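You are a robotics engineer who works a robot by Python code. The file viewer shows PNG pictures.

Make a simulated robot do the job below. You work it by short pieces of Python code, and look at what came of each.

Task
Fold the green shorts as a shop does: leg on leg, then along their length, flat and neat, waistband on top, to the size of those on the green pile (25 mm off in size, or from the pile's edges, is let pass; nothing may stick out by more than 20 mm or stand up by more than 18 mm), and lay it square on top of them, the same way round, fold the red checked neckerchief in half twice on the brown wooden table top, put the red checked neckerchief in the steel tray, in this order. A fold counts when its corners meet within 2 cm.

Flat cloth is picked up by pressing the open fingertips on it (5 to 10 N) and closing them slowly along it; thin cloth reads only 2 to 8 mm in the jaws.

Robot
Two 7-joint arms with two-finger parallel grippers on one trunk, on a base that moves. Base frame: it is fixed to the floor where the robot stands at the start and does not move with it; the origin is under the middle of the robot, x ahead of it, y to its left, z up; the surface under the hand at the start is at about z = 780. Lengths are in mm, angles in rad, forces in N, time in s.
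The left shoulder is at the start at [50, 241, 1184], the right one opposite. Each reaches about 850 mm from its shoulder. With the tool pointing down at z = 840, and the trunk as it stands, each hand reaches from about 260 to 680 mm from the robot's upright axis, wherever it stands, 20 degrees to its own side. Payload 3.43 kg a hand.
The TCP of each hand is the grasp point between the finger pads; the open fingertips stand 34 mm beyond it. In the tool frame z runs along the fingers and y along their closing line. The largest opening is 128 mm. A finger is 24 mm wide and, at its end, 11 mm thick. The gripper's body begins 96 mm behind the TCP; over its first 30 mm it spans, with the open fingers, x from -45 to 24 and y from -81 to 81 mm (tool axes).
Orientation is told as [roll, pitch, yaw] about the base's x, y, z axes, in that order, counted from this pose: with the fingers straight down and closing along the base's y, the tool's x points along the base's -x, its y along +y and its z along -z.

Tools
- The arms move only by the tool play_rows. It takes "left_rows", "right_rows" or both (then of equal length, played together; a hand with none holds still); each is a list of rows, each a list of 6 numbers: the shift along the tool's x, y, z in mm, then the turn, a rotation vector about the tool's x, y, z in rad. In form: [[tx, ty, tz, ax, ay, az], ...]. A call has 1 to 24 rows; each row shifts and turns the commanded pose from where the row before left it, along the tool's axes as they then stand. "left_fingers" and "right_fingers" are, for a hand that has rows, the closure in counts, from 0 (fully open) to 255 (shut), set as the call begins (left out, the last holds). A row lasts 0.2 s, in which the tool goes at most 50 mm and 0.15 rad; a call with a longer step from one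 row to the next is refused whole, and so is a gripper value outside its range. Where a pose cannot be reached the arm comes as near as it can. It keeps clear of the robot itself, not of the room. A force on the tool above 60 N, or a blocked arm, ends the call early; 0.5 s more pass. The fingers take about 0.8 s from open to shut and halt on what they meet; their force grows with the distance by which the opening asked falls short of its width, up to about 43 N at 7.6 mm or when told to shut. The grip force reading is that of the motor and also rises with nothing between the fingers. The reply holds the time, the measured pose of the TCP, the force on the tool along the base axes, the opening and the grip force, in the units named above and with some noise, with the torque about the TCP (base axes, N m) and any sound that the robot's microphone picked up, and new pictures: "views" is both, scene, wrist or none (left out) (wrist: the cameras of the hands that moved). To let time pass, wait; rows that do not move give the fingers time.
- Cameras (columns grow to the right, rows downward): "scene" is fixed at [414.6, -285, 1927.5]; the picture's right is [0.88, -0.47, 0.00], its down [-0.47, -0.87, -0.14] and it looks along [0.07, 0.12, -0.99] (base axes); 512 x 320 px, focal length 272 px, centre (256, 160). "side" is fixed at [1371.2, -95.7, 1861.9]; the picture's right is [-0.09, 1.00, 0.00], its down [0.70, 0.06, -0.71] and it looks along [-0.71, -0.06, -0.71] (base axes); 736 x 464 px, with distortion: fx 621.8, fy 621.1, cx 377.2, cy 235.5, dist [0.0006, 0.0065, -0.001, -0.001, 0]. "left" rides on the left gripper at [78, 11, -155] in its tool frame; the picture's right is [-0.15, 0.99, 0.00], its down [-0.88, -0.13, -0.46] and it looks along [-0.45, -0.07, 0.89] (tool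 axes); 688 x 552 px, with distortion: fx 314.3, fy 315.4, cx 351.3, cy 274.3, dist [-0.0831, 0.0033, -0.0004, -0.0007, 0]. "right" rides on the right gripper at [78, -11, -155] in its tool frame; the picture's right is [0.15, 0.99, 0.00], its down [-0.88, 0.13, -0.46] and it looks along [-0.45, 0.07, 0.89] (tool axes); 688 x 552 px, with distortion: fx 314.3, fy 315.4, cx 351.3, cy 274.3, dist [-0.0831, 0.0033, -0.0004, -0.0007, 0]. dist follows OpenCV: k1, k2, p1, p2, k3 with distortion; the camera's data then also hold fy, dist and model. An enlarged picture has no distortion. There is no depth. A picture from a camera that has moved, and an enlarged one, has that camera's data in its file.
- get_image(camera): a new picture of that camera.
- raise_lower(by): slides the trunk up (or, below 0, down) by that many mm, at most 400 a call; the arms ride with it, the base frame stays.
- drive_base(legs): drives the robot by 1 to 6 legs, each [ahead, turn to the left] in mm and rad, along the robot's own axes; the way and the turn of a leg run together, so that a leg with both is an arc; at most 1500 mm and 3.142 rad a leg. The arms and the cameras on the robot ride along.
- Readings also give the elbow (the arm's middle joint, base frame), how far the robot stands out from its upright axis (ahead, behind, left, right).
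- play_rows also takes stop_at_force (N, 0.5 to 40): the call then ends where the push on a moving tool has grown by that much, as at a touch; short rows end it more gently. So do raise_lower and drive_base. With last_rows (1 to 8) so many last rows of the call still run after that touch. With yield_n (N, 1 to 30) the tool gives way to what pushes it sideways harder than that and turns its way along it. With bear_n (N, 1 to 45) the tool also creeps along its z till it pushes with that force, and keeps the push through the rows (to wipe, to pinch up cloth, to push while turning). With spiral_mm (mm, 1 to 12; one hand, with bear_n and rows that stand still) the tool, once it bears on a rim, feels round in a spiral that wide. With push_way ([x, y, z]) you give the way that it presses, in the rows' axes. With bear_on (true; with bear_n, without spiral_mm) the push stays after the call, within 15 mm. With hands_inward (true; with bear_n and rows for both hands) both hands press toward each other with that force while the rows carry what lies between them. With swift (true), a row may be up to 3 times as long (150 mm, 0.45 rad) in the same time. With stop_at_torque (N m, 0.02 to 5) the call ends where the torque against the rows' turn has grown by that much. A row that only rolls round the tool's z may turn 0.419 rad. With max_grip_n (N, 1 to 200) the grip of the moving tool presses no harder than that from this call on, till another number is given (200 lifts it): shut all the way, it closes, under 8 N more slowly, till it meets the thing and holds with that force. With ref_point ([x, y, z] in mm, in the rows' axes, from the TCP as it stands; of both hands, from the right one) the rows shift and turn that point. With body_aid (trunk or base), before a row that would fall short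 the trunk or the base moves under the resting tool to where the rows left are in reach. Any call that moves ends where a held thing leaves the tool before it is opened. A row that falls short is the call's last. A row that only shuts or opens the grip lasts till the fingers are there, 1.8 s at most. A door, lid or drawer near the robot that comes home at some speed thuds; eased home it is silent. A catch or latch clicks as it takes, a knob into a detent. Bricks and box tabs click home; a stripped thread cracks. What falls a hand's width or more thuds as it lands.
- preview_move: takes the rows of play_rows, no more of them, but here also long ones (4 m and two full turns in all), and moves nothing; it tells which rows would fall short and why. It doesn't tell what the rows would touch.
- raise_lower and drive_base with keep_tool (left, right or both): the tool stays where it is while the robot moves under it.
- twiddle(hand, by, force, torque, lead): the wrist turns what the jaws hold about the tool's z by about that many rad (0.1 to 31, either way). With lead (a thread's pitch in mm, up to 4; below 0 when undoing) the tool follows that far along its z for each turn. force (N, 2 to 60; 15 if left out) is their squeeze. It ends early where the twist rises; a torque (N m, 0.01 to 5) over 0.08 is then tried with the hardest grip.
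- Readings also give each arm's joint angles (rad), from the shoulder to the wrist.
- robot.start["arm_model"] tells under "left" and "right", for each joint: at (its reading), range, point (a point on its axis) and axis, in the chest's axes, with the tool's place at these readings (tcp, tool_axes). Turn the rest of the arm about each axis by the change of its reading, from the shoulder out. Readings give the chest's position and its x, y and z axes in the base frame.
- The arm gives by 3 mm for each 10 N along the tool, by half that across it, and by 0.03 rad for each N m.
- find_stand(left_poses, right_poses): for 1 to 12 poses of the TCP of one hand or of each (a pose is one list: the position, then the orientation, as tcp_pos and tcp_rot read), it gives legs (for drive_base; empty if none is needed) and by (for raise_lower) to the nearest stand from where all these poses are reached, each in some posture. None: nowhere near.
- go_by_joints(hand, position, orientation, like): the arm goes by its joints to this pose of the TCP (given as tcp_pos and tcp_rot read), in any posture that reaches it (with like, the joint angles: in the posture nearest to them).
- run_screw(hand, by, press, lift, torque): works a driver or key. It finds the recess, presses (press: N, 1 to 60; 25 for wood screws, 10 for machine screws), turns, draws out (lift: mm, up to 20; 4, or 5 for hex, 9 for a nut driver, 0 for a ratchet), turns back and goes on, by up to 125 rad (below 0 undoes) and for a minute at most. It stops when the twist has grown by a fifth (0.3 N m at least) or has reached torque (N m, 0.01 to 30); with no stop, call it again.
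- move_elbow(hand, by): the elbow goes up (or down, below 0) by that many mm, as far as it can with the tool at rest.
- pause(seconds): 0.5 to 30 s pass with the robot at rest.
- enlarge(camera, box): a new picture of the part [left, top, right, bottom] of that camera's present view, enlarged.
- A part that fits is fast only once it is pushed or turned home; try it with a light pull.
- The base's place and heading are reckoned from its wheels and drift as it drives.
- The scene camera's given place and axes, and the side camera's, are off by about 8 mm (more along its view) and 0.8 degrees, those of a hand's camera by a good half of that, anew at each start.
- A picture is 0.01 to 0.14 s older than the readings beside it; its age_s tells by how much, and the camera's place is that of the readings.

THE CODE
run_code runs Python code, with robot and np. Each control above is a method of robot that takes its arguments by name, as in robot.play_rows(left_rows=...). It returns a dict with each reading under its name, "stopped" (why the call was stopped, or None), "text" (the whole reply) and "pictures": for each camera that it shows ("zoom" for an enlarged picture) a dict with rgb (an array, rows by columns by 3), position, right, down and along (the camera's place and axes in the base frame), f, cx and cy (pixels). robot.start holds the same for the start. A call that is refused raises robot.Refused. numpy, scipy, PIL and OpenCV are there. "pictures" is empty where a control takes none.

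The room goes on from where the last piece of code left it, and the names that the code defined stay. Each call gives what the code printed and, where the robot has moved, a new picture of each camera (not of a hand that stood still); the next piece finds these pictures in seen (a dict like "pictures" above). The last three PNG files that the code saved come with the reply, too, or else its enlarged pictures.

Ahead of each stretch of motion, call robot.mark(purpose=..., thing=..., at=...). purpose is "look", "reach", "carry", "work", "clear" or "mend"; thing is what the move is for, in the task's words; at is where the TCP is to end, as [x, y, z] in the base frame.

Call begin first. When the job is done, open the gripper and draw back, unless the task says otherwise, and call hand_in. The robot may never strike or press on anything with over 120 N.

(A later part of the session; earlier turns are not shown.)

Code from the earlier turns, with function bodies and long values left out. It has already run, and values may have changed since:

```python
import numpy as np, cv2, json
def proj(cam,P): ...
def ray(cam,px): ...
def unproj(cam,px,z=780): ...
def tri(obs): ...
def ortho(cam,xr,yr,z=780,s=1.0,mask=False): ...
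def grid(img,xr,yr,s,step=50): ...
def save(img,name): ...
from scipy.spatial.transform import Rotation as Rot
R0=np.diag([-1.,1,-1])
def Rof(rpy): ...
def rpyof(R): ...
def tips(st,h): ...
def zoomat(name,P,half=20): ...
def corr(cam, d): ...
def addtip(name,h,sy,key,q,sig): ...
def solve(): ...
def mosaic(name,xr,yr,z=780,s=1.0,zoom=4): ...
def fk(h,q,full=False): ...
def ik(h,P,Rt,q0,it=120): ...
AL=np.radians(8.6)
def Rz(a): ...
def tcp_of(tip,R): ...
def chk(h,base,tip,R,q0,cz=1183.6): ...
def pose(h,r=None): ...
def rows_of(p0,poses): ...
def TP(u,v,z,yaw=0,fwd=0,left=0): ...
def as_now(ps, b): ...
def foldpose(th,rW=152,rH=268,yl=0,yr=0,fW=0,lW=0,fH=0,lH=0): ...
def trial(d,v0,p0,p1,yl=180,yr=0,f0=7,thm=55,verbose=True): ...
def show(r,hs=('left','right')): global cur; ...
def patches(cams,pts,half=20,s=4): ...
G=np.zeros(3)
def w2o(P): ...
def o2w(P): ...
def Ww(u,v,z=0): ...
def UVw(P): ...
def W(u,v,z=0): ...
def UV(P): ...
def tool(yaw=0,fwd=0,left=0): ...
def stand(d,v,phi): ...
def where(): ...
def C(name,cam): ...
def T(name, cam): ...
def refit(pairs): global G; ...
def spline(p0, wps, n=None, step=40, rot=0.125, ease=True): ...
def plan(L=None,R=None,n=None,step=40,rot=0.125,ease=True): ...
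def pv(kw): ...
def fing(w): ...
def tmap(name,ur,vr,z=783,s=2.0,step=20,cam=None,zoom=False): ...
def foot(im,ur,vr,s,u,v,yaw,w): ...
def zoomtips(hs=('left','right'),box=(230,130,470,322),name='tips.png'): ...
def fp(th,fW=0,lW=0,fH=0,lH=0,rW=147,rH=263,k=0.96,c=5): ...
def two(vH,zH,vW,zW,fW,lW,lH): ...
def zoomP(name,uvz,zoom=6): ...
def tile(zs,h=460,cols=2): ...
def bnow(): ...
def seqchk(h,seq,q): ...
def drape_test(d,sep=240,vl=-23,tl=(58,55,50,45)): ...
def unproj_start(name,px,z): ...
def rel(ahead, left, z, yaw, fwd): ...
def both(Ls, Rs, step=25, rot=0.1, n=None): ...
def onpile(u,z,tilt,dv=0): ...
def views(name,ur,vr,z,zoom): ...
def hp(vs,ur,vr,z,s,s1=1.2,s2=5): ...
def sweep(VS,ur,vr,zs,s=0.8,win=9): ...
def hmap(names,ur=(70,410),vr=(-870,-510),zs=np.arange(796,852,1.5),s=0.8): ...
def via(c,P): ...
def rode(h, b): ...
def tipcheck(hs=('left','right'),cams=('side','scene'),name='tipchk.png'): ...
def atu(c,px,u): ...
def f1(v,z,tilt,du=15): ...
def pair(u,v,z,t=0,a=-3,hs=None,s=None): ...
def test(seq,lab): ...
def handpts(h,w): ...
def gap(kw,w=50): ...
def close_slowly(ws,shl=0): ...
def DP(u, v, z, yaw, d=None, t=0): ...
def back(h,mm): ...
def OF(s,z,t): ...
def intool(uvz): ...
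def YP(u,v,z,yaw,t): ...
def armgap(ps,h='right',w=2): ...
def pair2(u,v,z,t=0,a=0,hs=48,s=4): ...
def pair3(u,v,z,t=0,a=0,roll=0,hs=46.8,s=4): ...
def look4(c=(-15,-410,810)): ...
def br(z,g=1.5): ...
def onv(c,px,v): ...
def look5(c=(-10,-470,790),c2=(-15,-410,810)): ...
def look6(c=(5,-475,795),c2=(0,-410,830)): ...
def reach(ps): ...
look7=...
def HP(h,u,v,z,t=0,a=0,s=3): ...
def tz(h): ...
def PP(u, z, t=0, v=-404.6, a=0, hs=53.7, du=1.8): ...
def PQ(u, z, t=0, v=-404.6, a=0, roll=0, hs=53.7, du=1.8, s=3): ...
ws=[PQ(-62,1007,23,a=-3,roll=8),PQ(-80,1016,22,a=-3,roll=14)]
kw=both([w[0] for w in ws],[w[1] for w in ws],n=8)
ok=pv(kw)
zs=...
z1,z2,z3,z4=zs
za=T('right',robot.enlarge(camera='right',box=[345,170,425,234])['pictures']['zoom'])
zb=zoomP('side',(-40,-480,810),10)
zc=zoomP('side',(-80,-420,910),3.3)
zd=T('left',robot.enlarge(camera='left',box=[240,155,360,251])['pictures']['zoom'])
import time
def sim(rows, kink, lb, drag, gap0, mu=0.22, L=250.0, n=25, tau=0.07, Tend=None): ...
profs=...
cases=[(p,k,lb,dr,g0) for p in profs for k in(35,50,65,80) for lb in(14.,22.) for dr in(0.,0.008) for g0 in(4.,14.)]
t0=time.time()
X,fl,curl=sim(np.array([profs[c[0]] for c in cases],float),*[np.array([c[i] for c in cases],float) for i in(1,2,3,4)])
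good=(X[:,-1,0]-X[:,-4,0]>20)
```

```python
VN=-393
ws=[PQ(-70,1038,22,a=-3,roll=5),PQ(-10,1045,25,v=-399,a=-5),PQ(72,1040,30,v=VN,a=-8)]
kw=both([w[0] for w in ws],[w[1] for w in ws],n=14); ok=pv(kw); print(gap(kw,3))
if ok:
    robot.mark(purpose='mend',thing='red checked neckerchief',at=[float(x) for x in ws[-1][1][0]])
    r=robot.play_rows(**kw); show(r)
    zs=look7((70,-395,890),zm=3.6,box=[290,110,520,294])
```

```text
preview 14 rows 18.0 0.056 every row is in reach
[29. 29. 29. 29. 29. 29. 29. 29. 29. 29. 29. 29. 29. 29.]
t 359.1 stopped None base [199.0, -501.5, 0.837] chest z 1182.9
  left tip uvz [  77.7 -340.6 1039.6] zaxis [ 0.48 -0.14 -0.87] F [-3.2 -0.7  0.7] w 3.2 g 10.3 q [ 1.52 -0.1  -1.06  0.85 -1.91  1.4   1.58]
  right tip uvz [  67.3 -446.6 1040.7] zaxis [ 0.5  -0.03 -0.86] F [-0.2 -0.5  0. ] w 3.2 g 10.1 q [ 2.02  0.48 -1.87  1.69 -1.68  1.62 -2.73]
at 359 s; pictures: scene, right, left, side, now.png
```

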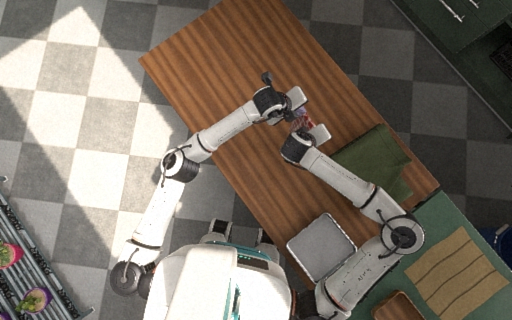

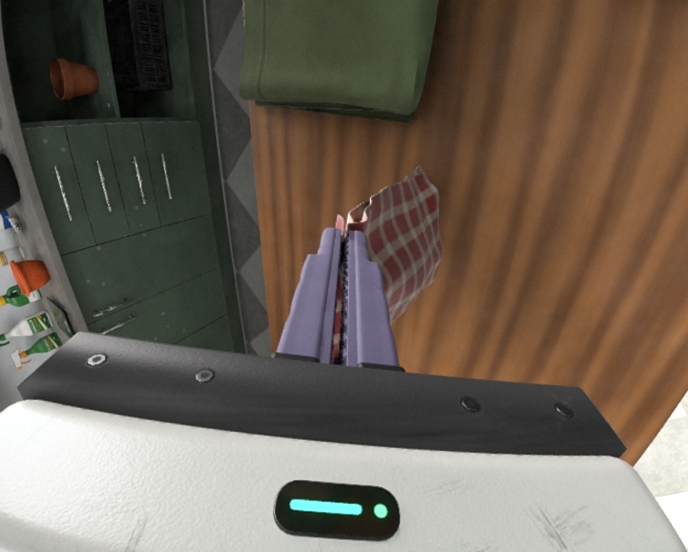

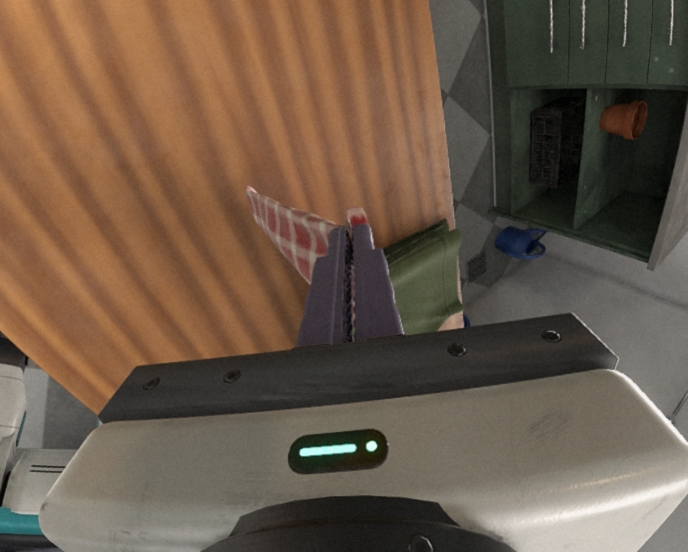

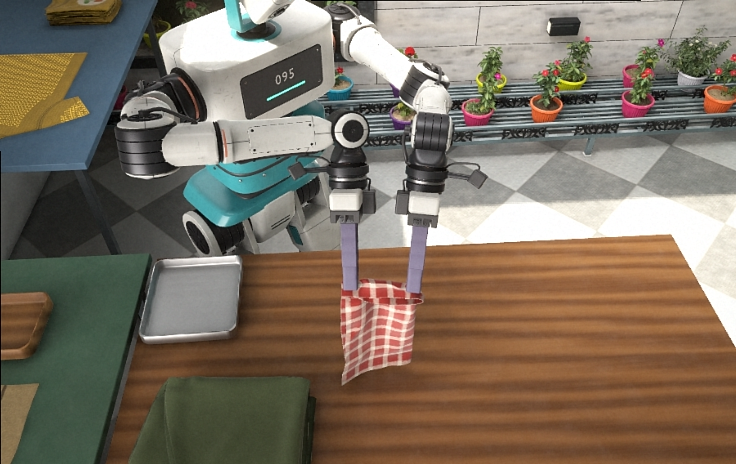

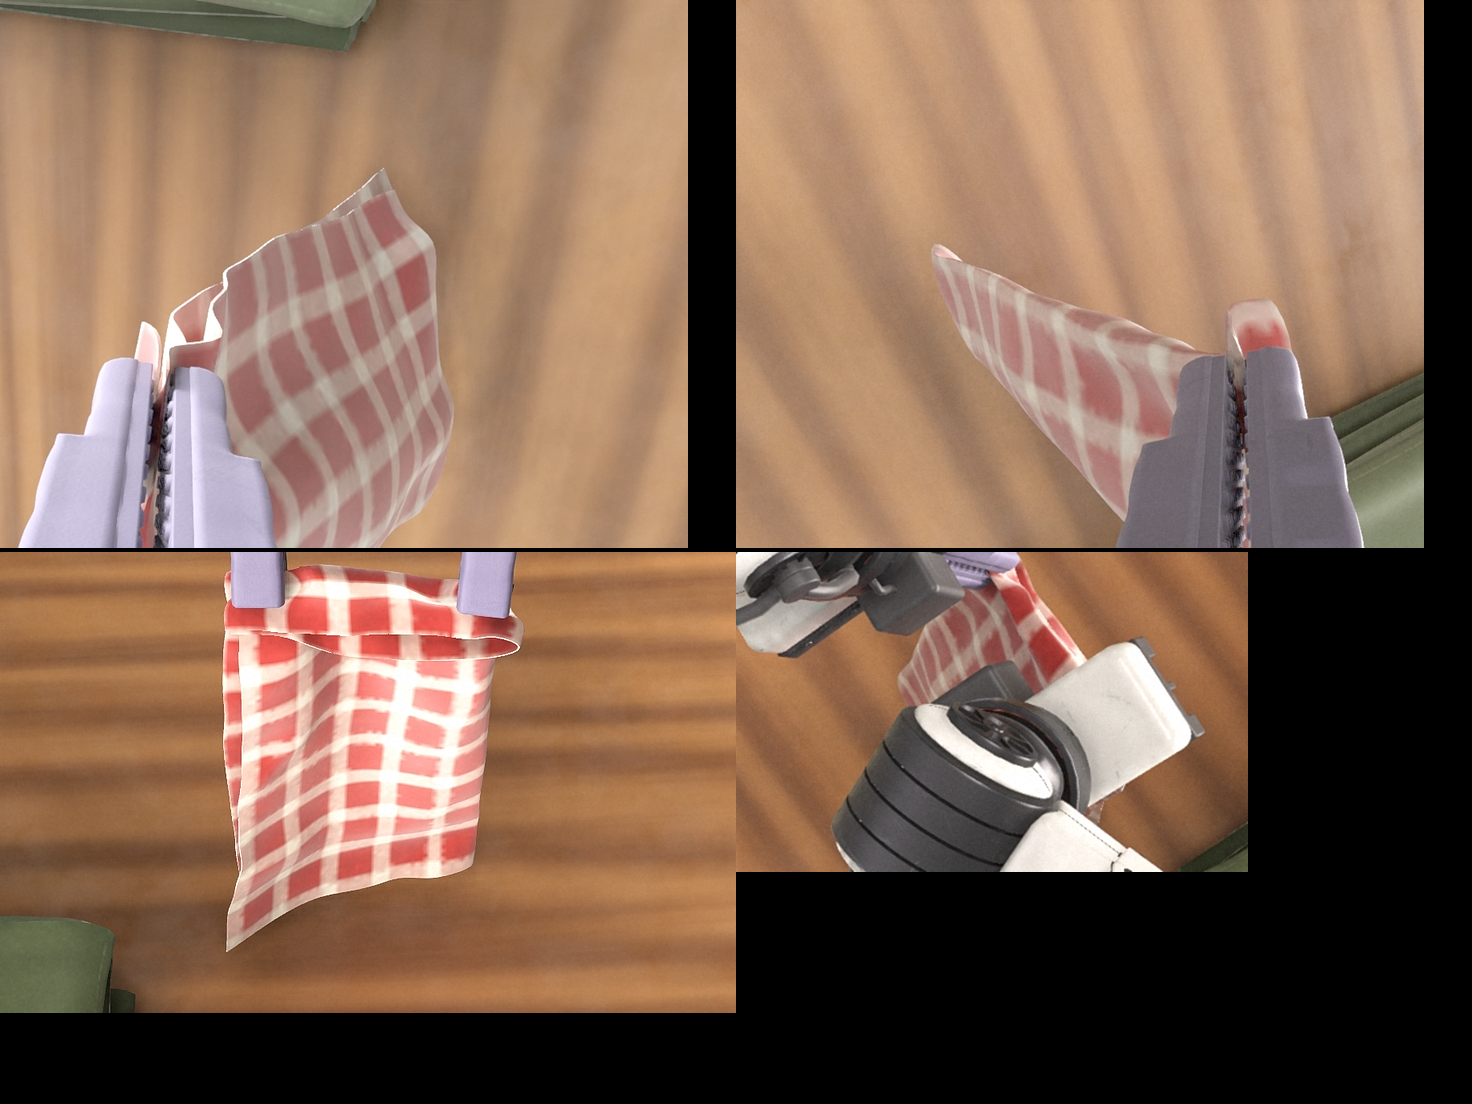

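```python
z1,z2,z3,z4=zs
print('NL',tri([(z1,(383,169)),(z3,(227,399))]).round(1),'Mn',tri([(z2,(937-736,245)),(z3,(472,313))]).round(1))
ws=[PQ(u,z,t,v=VN,a=a) for u,z,t,a in[(-3,1030,28,-7),(-68,981,25,-5),(-103,947,22,-3),(-121,928,20,-2),(-129,919,19,-1.5)]]
kw={'left_rows':rows_of(pose('left'),[w[0] for w in ws]),'right_rows':rows_of(pose('right'),[w[1] for w in ws])}
ok=pv(kw); print(gap(kw,3))
if ok:
    robot.mark(purpose='work',thing='red checked neckerchief',at=[float(x) for x in ws[-1][1][0]])
    r=robot.play_rows(**kw,swift=True); show(r)
    zs=look7((-50,-400,830),zm=4.2,box=[230,110,460,294])
```

```text
NL [ 103.5 -474.7  791. ] Mn [  62.7 -338.1  800.3]
preview 5 rows 81.3 0.063 every row is in reach
[29. 29. 29. 29. 29.]
t 361.8 stopped None base [199.0, -501.5, 0.837] chest z 1183.2
  left tip uvz [-128.8 -338.6  918.2] zaxis [ 0.33 -0.07 -0.94] F [-0.3 -1.3  0.8] w 3.2 g 10.4 q [ 1.19  0.42 -1.16  1.84 -1.98  1.58  2.1 ]
  right tip uvz [-128.7 -445.9  918.3] zaxis [ 0.33  0.04 -0.94] F [ 1.8 -0.7 -0.5] w 3.2 g 11.0 q [ 1.84  0.28 -1.86  2.03 -1.68  1.5  -2.24]
at 362 s; pictures: scene, right, left, side, now.png
```

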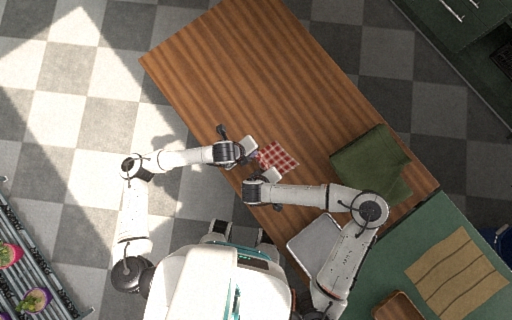

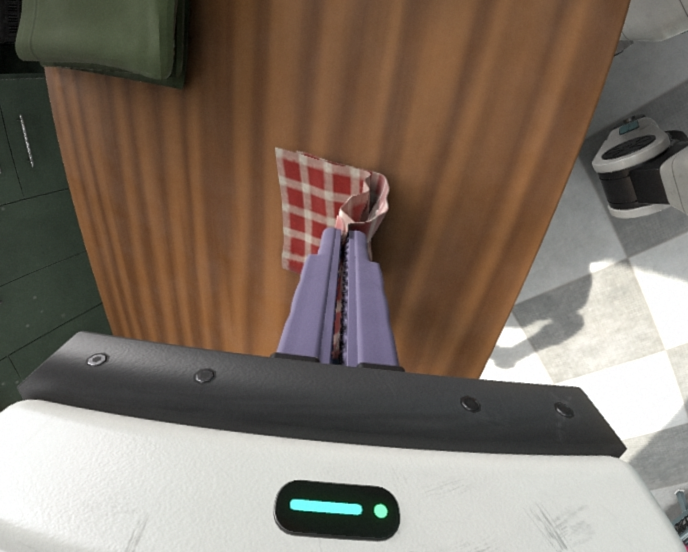

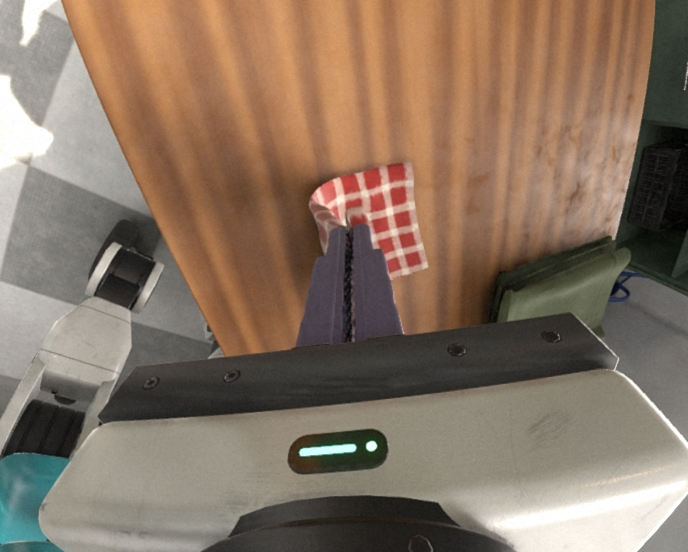

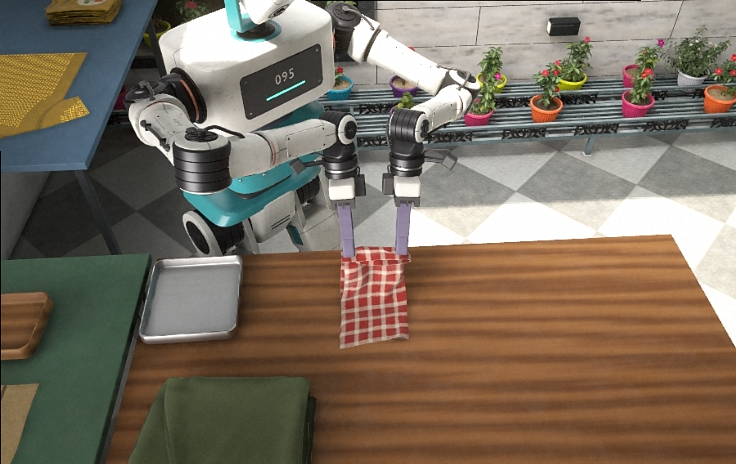

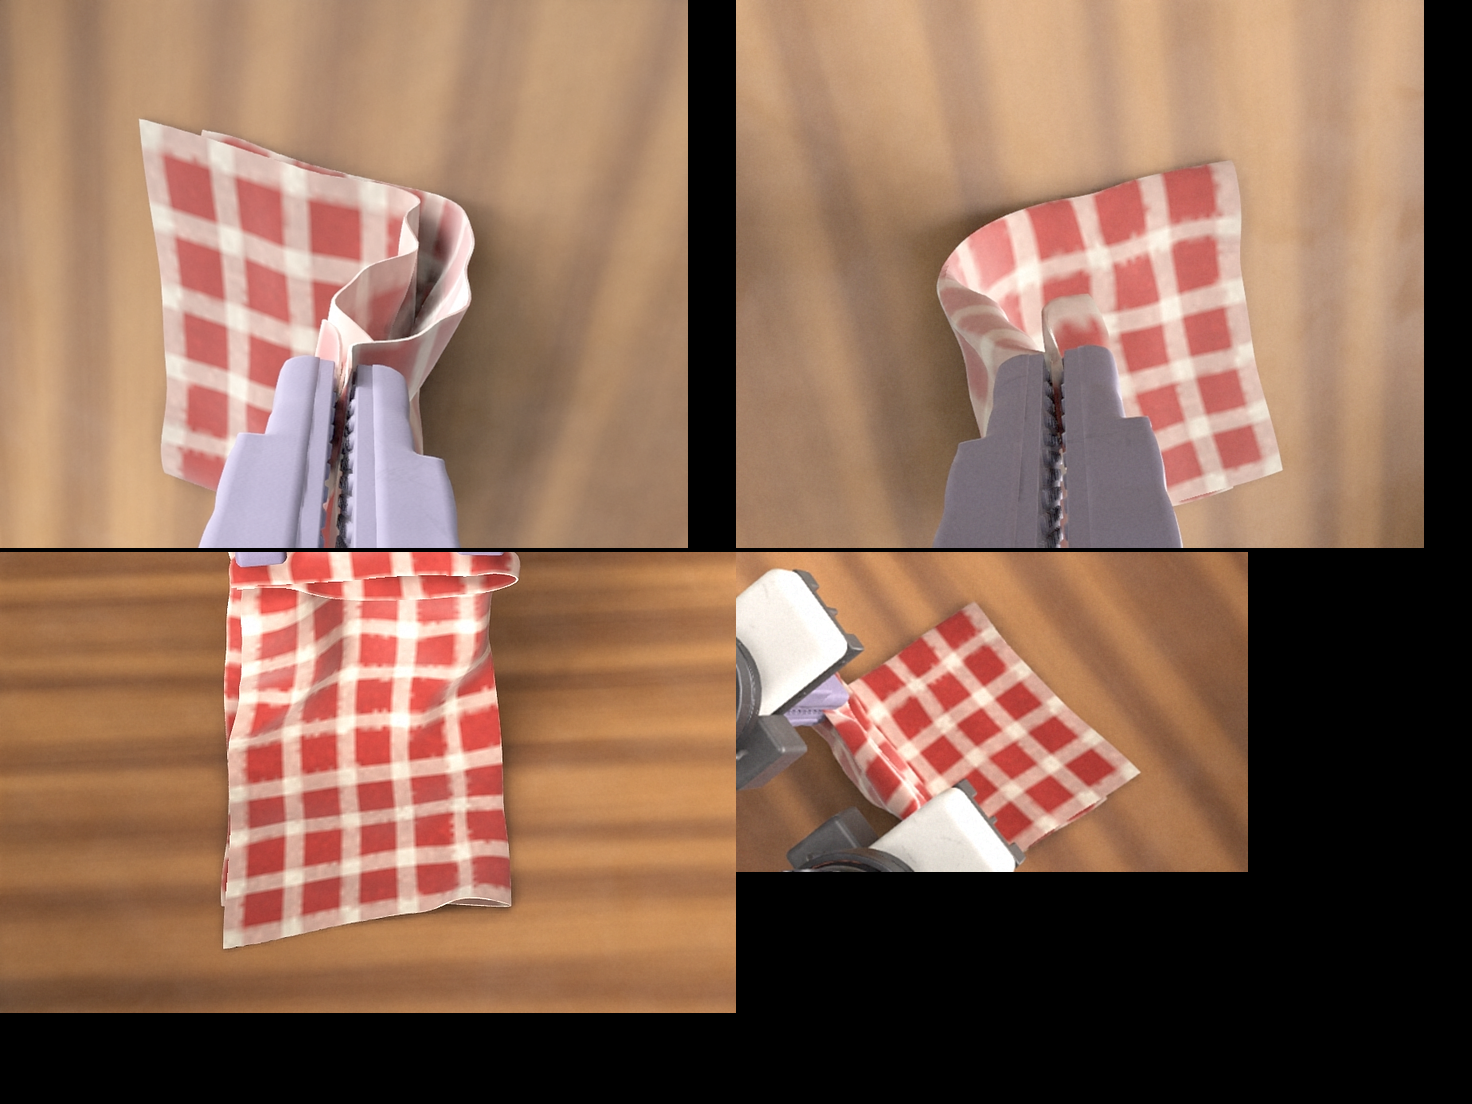

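```python
z1,z2,z3,z4=zs
print('NL',unproj(z1,(139,119),781).round(1),'NR',unproj(z1,(203,130),780).round(1),'Mn',unproj(z2,(1234-736,161),783).round(1))
za=T('right',robot.enlarge(camera='right',box=[265,140,395,244])['pictures']['zoom']); zb=zoomP('side',(-125,-455,880),9)
zc=T('right',robot.enlarge(camera='right',box=[325,165,405,245])['pictures']['zoom']); zd=zoomP('side',(-70,-455,800),8)
save(tile([br(za),zb,br(zc,1.2),zd]),'now.png')
```

```text
NL [   6.8 -473.3  781. ] NR [ -18.9 -473.6  780. ] Mn [  -6.5 -332.6  783. ]
at 362 s; pictures: now.png
```

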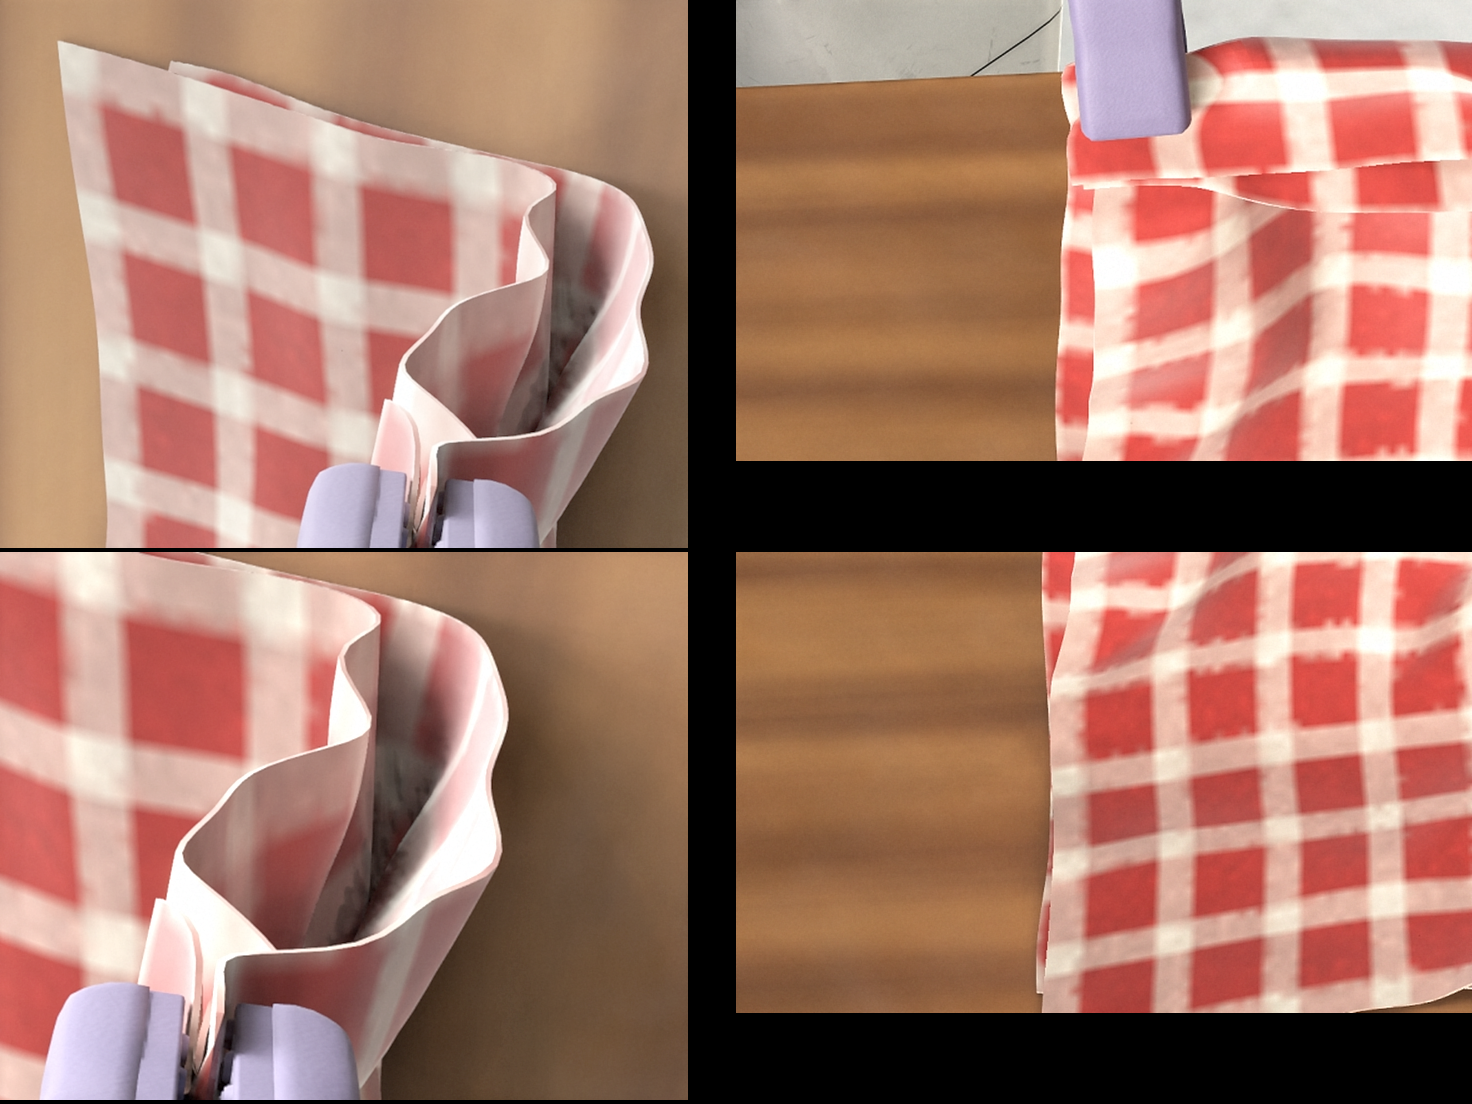

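```python
ws=[PQ(u,z,t,v=VN,a=a) for u,z,t,a in[(-97,957,26,-2),(-60,995,33,-2),(-54,1004,35,-2),(-66,1006,35,-2),(-84,1005,35,-2)]]
kw=both([w[0] for w in ws],[w[1] for w in ws],n=18); ok=pv(kw); print(gap(kw,3))
if ok:
    robot.mark(purpose='mend',thing='red checked neckerchief',at=[float(x) for x in ws[-1][1][0]])
    r=robot.play_rows(**kw); show(r)
    def look8(c,box):
        z1=T('right',robot.enlarge(camera='right',box=box)['pictures']['zoom'])
        z2=T('left',robot.enlarge(camera='left',box=[688-box[2]+5,box[1]+10,688-box[0]+5,box[3]+10])['pictures']['zoom'])
        zs=[zoomP('side',c,4.5),zoomP('side',(c[0],-450,795),10)]
        save(tile([br(z1),br(z2)]+zs),'now.png'); return [z1,z2]+zs
    zs=look8((-40,-400,840),[330,135,470,247])
```

```text
preview 18 rows 9.5 0.03 every row is in reach
[29. 29. 29. 29. 29. 29. 29. 29. 29. 29. 29. 29. 29. 29. 29. 29. 29. 29.]
t 366.0 stopped None base [199.0, -501.5, 0.837] chest z 1183.2
  left tip uvz [ -83.7 -338.8 1004.6] zaxis [ 0.57 -0.08 -0.82] F [0.2 0.  0.6] w 3.2 g 10.1 q [ 1.24  0.44 -1.05  1.91 -2.04  1.47  2.11]
  right tip uvz [ -83.5 -446.6 1005.6] zaxis [ 0.57  0.02 -0.82] F [ 2.5 -1.3 -0.9] w 3.2 g 10.3 q [ 2.02  0.23 -1.83  2.03 -1.66  1.7  -2.27]
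at 366 s; pictures: scene, right, left, side, now.png
```

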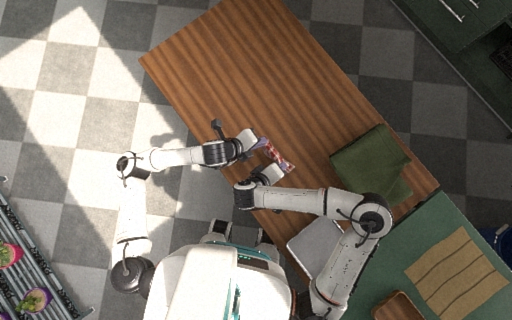

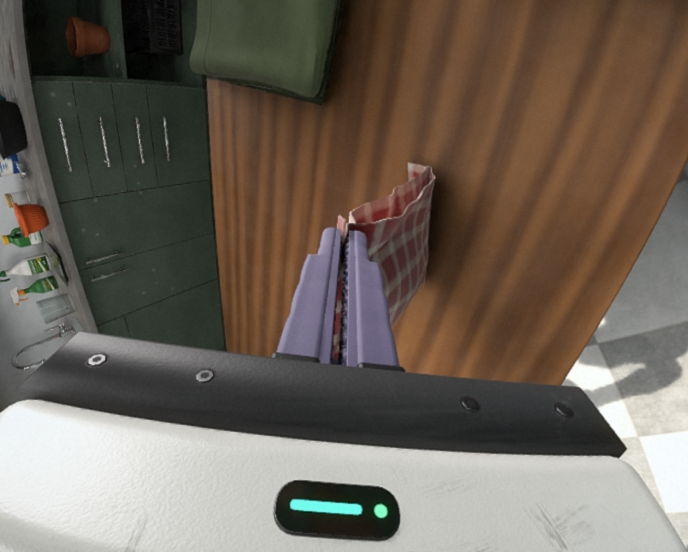

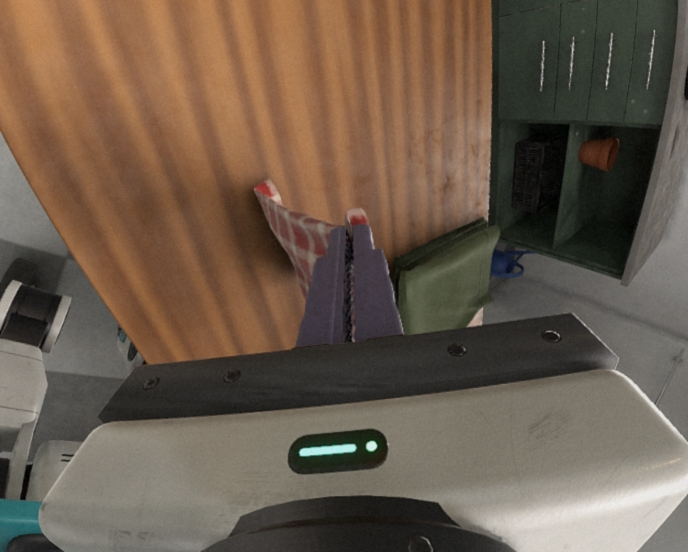

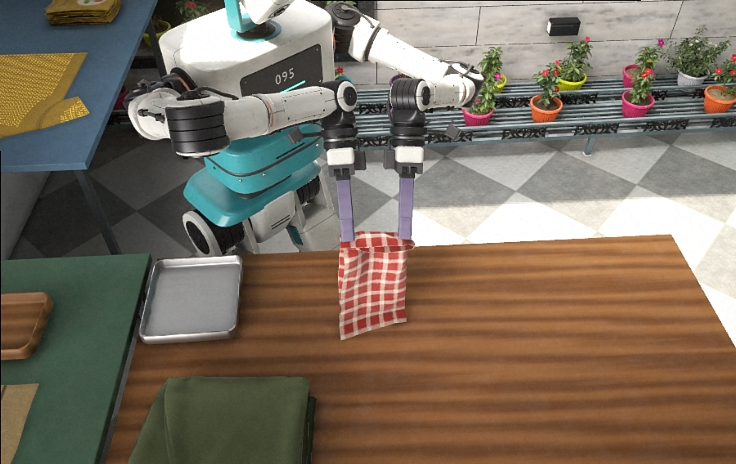

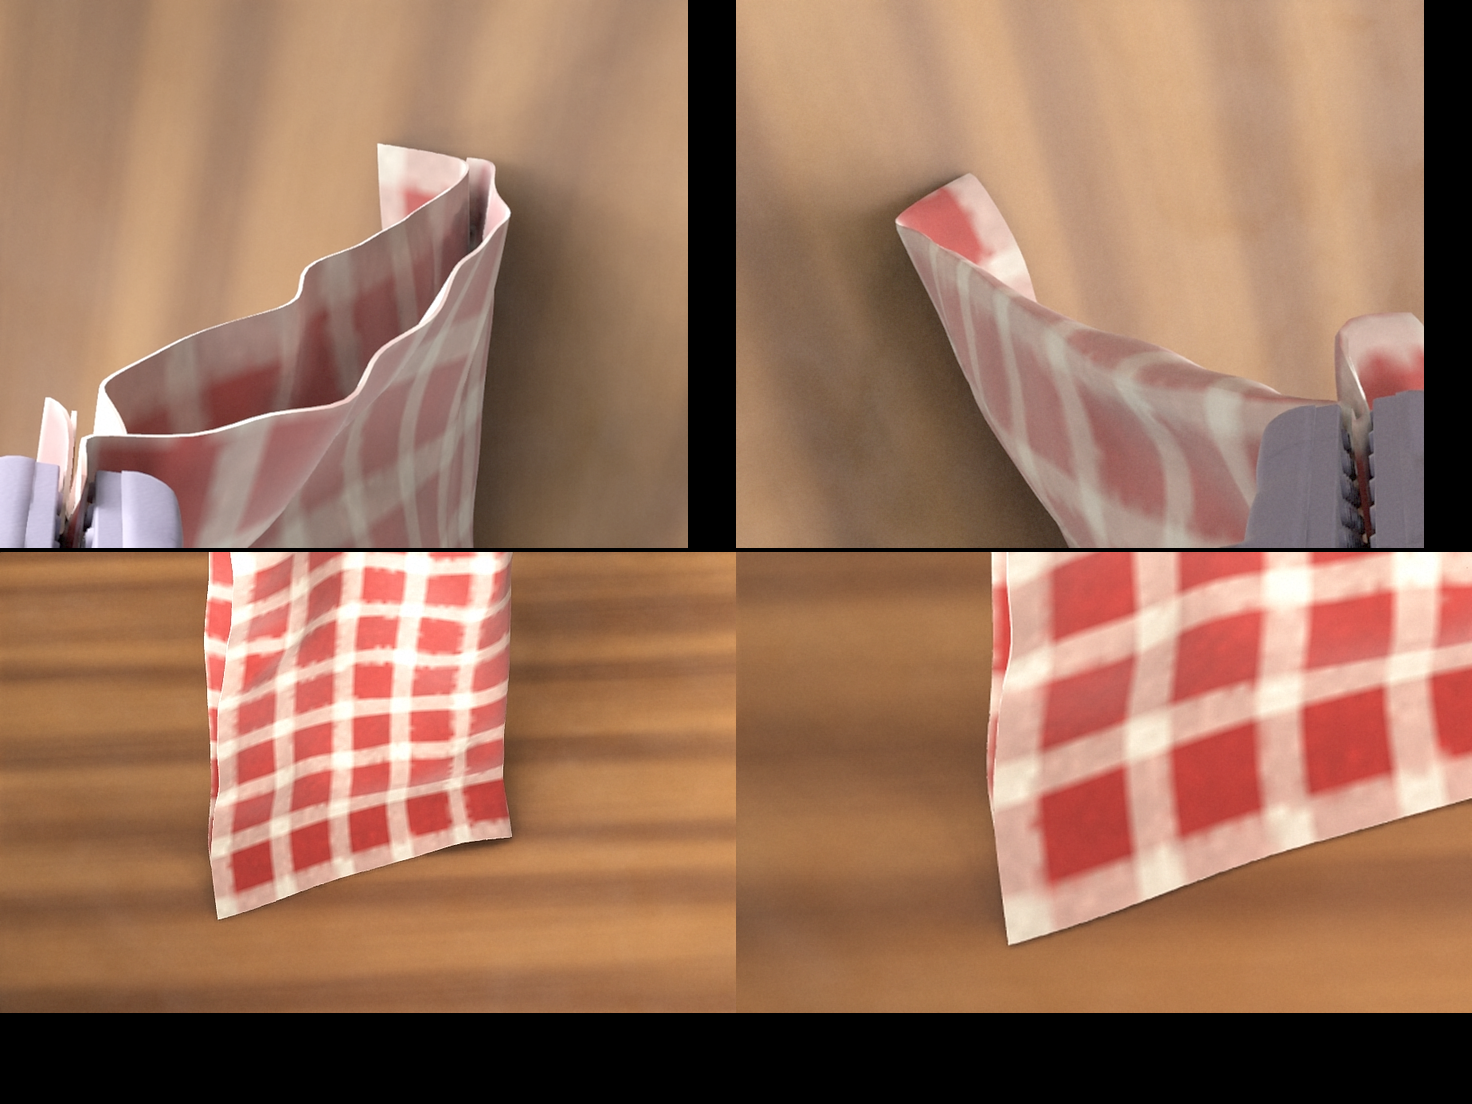

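```python
z1,z2,z3,z4=zs
print('NL',unproj(z1,(378,143),781).round(1),'NR',unproj(z1,(467,157),780).round(1),'Mn',unproj(z2,(970-736,174),783).round(1))
profs={'s1':[(-75,-10),(-65,-50),(-35,-35),(-18,-20),(-8,-10),(0,0)],
 's5':[(-85,0),(-70,-55),(-30,-40),(-12,-20),(-5,-8),(0,0)],
 's6':[(-100,-5),(-60,-65),(-25,-35),(-10,-15),(-4,-6),(0,0)],
 's7':[(-70,5),(-75,-55),(-35,-45),(-14,-20),(-6,-8),(0,0)],
 's8':[(-90,-15),(-70,-60),(-30,-35),(-10,-12),(-4,-5),(0,0)],
 's9':[(-110,-10),(-70,-70),(-25,-35),(-8,-12),(0,0),(0,0)]}
cases=[(p,k,lb,dr,g0) for p in profs for k in(60,75,90,105) for lb in(16.,28.) for dr in(0.,0.008) for g0 in(6.,16.)]
X,fl,curl=sim(np.array([profs[c[0]] for c in cases],float),*[np.array([c[i] for c in cases],float) for i in(1,2,3,4)])
good=(X[:,-1,0]-X[:,-4,0]>20)
print('curl',curl[:32:4].round())
for i,p in enumerate(profs):
    s=slice(32*i,32*i+32); print(p,' '.join(''.join('x' if b else '.' for b in good[s][j:j+4]) for j in range(0,32,4)),'tip',np.median(X[s,-1,0]).round(),'hand',X[s,0][0].round())
for u,z,t,a in[(-235,1042,6,-14),(-250,1042,6,-14),(-250,1042,15,-14),(-40,919,12,0),(0,880,15,0),(-90,795,50,0),(-130,795,50,0)]:
    print(u,z,t,a,reach(PQ(u,z,t,v=VN,a=a)))
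```

```text
NL [ -14.2 -471.3  781. ] NR [ -38.6 -472.6  780. ] Mn [ -50.5 -331.9  783. ]
curl [14. 29. 17. 37. 21. 46. 24. 54.]
s1 xxxx xxxx xxxx x.xx xxxx .... xxxx .... tip -94.0 hand [-201. -125.]
s5 xxxx xxxx xxxx x... xxxx .... xxxx .... tip -118.0 hand [-202. -123.]
s6 xxxx xxxx xxxx xxx. xxxx .... xxxx .... tip -109.0 hand [-199. -126.]
s7 xxxx x.x. xxxx .... xxxx .... xxx. .... tip -116.0 hand [-200. -123.]
s8 xxxx xxxx xxxx xxxx xxxx .... xxxx .... tip -103.0 hand [-204. -127.]
s9 xxxx xxxx xxxx xxxx xxxx xx.. xxxx .... tip -123.0 hand [-213. -127.]
-235 1042 6 -14 ['ok', 'ok']
-250 1042 6 -14 ['ok', 'ok']
-250 1042 15 -14 ['ok', 'ok']
-40 919 12 0 ['ok', 'ok']
0 880 15 0 ['ok', 'ok']
-90 795 50 0 ['ok', 'ok']
-130 795 50 0 ['ok', 'ok']
at 366 s; pictures: scene, side
```

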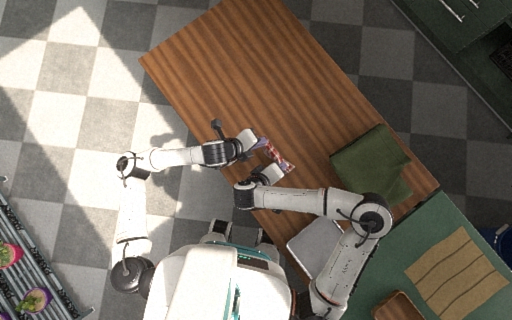

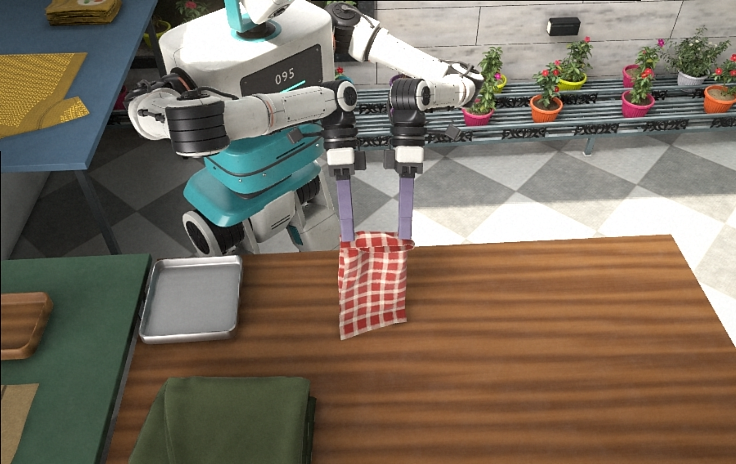

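```python
ws=[PQ(u,z,t,v=VN,a=a) for u,z,t,a in[(-105,1034,30,-3),(-180,1047,20,-8),(-245,1043,10,-12)]]
kw=both([w[0] for w in ws],[w[1] for w in ws],n=16); ok=pv(kw); print(gap(kw,3))
if ok:
    robot.mark(purpose='mend',thing='red checked neckerchief',at=[float(x) for x in ws[-1][1][0]])
    r=robot.play_rows(**kw); show(r)
    zs=look8((-235,-400,860),[290,135,430,247])
```

```text
preview 16 rows 14.8 0.038 every row is in reach
[29. 29. 29. 29. 29. 29. 29. 29. 29. 29. 29. 29. 29. 29. 29. 29.]
t 370.0 stopped None base [199.0, -501.5, 0.837] chest z 1186.4
  left tip uvz [-236.2 -340.  1042.3] zaxis [ 0.16 -0.1  -0.98] F [-0.2 -0.2  1.4] w 3.2 g 10.5 q [ 1.59  0.6  -1.18  1.99 -1.42  1.75  2.06]
  right tip uvz [-254.4 -445.9 1043.3] zaxis [ 0.18  0.02 -0.98] F [ 1.7 -1.3 -0.4] w 3.2 g 10.7 q [ 2.04  0.12 -1.53  1.95 -1.23  1.62 -1.97]
at 370 s; pictures: scene, right, left, side, now.png
```

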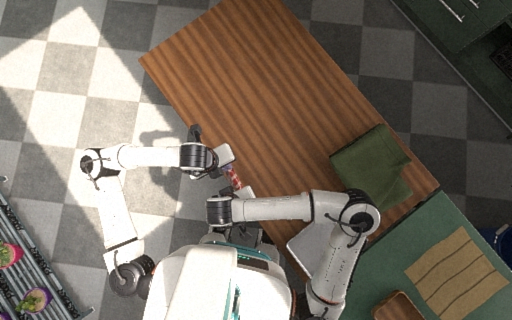

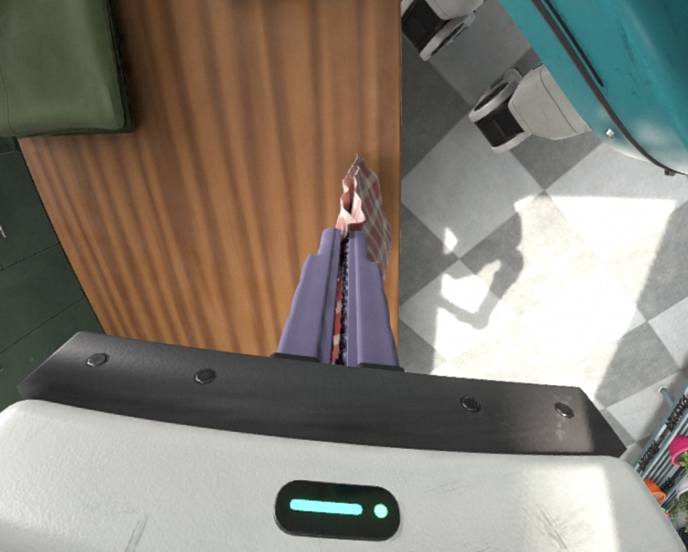

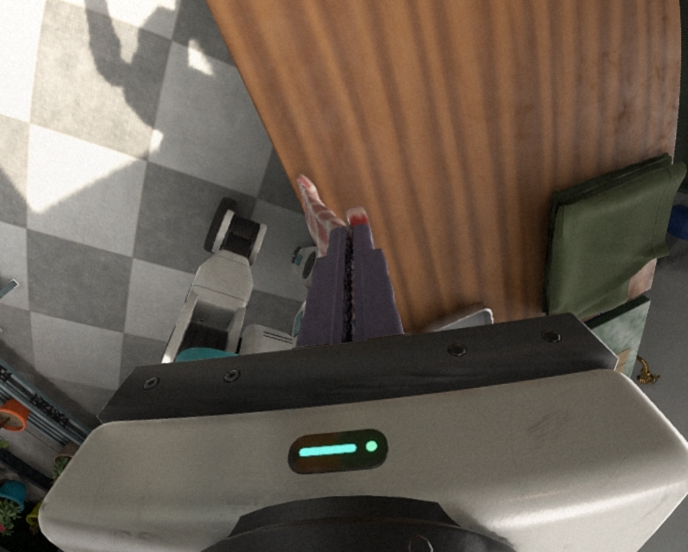

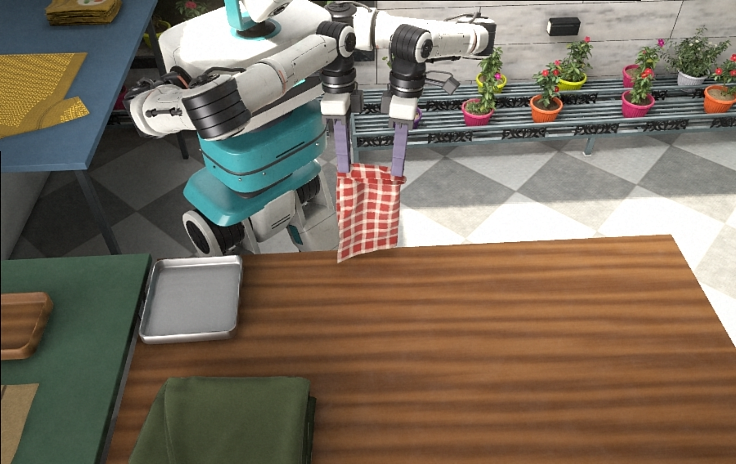

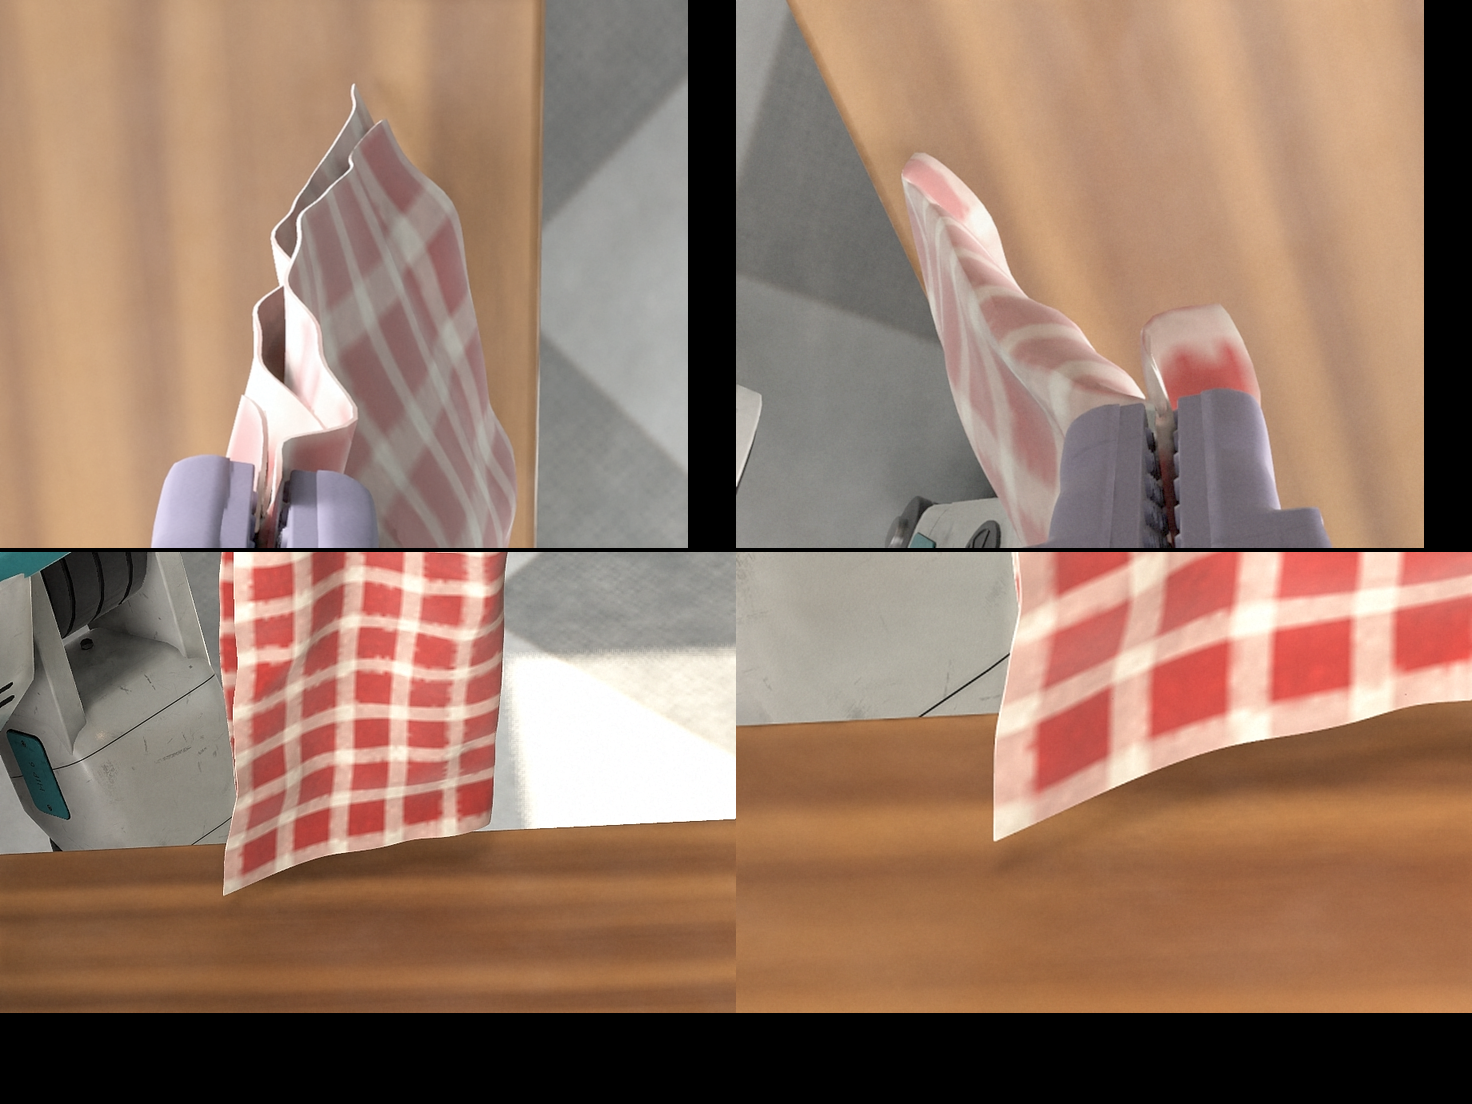

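```python
z1,z2,z3,z4=zs
print('NL',tri([(z1,(354,85)),(z3,(223,343))]).round(1),'Mn',tri([(z2,(920-736,153)),(z3,(489,272))]).round(1))
ws=[PQ(u,z,t,v=VN,a=a) for u,z,t,a in[(-157,1029,11,-8),(-87,970,12,-4),(-56,936,12,-1.5),(-45,924,12,-0.5),(-41,919,12,0)]]
kw={'left_rows':rows_of(pose('left'),[w[0] for w in ws]),'right_rows':rows_of(pose('right'),[w[1] for w in ws])}
ok=pv(kw); print(gap(kw,3))
if ok:
    robot.mark(purpose='work',thing='red checked neckerchief',at=[float(x) for x in ws[-1][1][0]])
    r=robot.play_rows(**kw,swift=True); show(r)
    zs=look7((-90,-400,830),zm=4.2,box=[310,120,540,304])
```

```text
NL [-229.4 -474.6  788.8] Mn [-260.5 -336.3  799.9]
preview 5 rows 94.1 0.077 every row is in reach
[29. 29. 29. 29. 29.]
t 373.1 stopped None base [199.0, -501.5, 0.837] chest z 1186.2
  left tip uvz [ -42.5 -338.6  919.6] zaxis [ 0.21 -0.06 -0.98] F [-1.  -1.6  1.6] w 3.2 g 10.4 q [ 1.45  0.13 -1.4   1.26 -1.77  1.47  1.98]
  right tip uvz [ -39.5 -446.4  919.3] zaxis [ 0.21  0.04 -0.98] F [ 0.1 -1.7  0.3] w 3.2 g 10.7 q [ 1.74  0.54 -1.79  1.86 -1.68  1.46 -2.68]
at 373 s; pictures: scene, right, left, side, now.png
```

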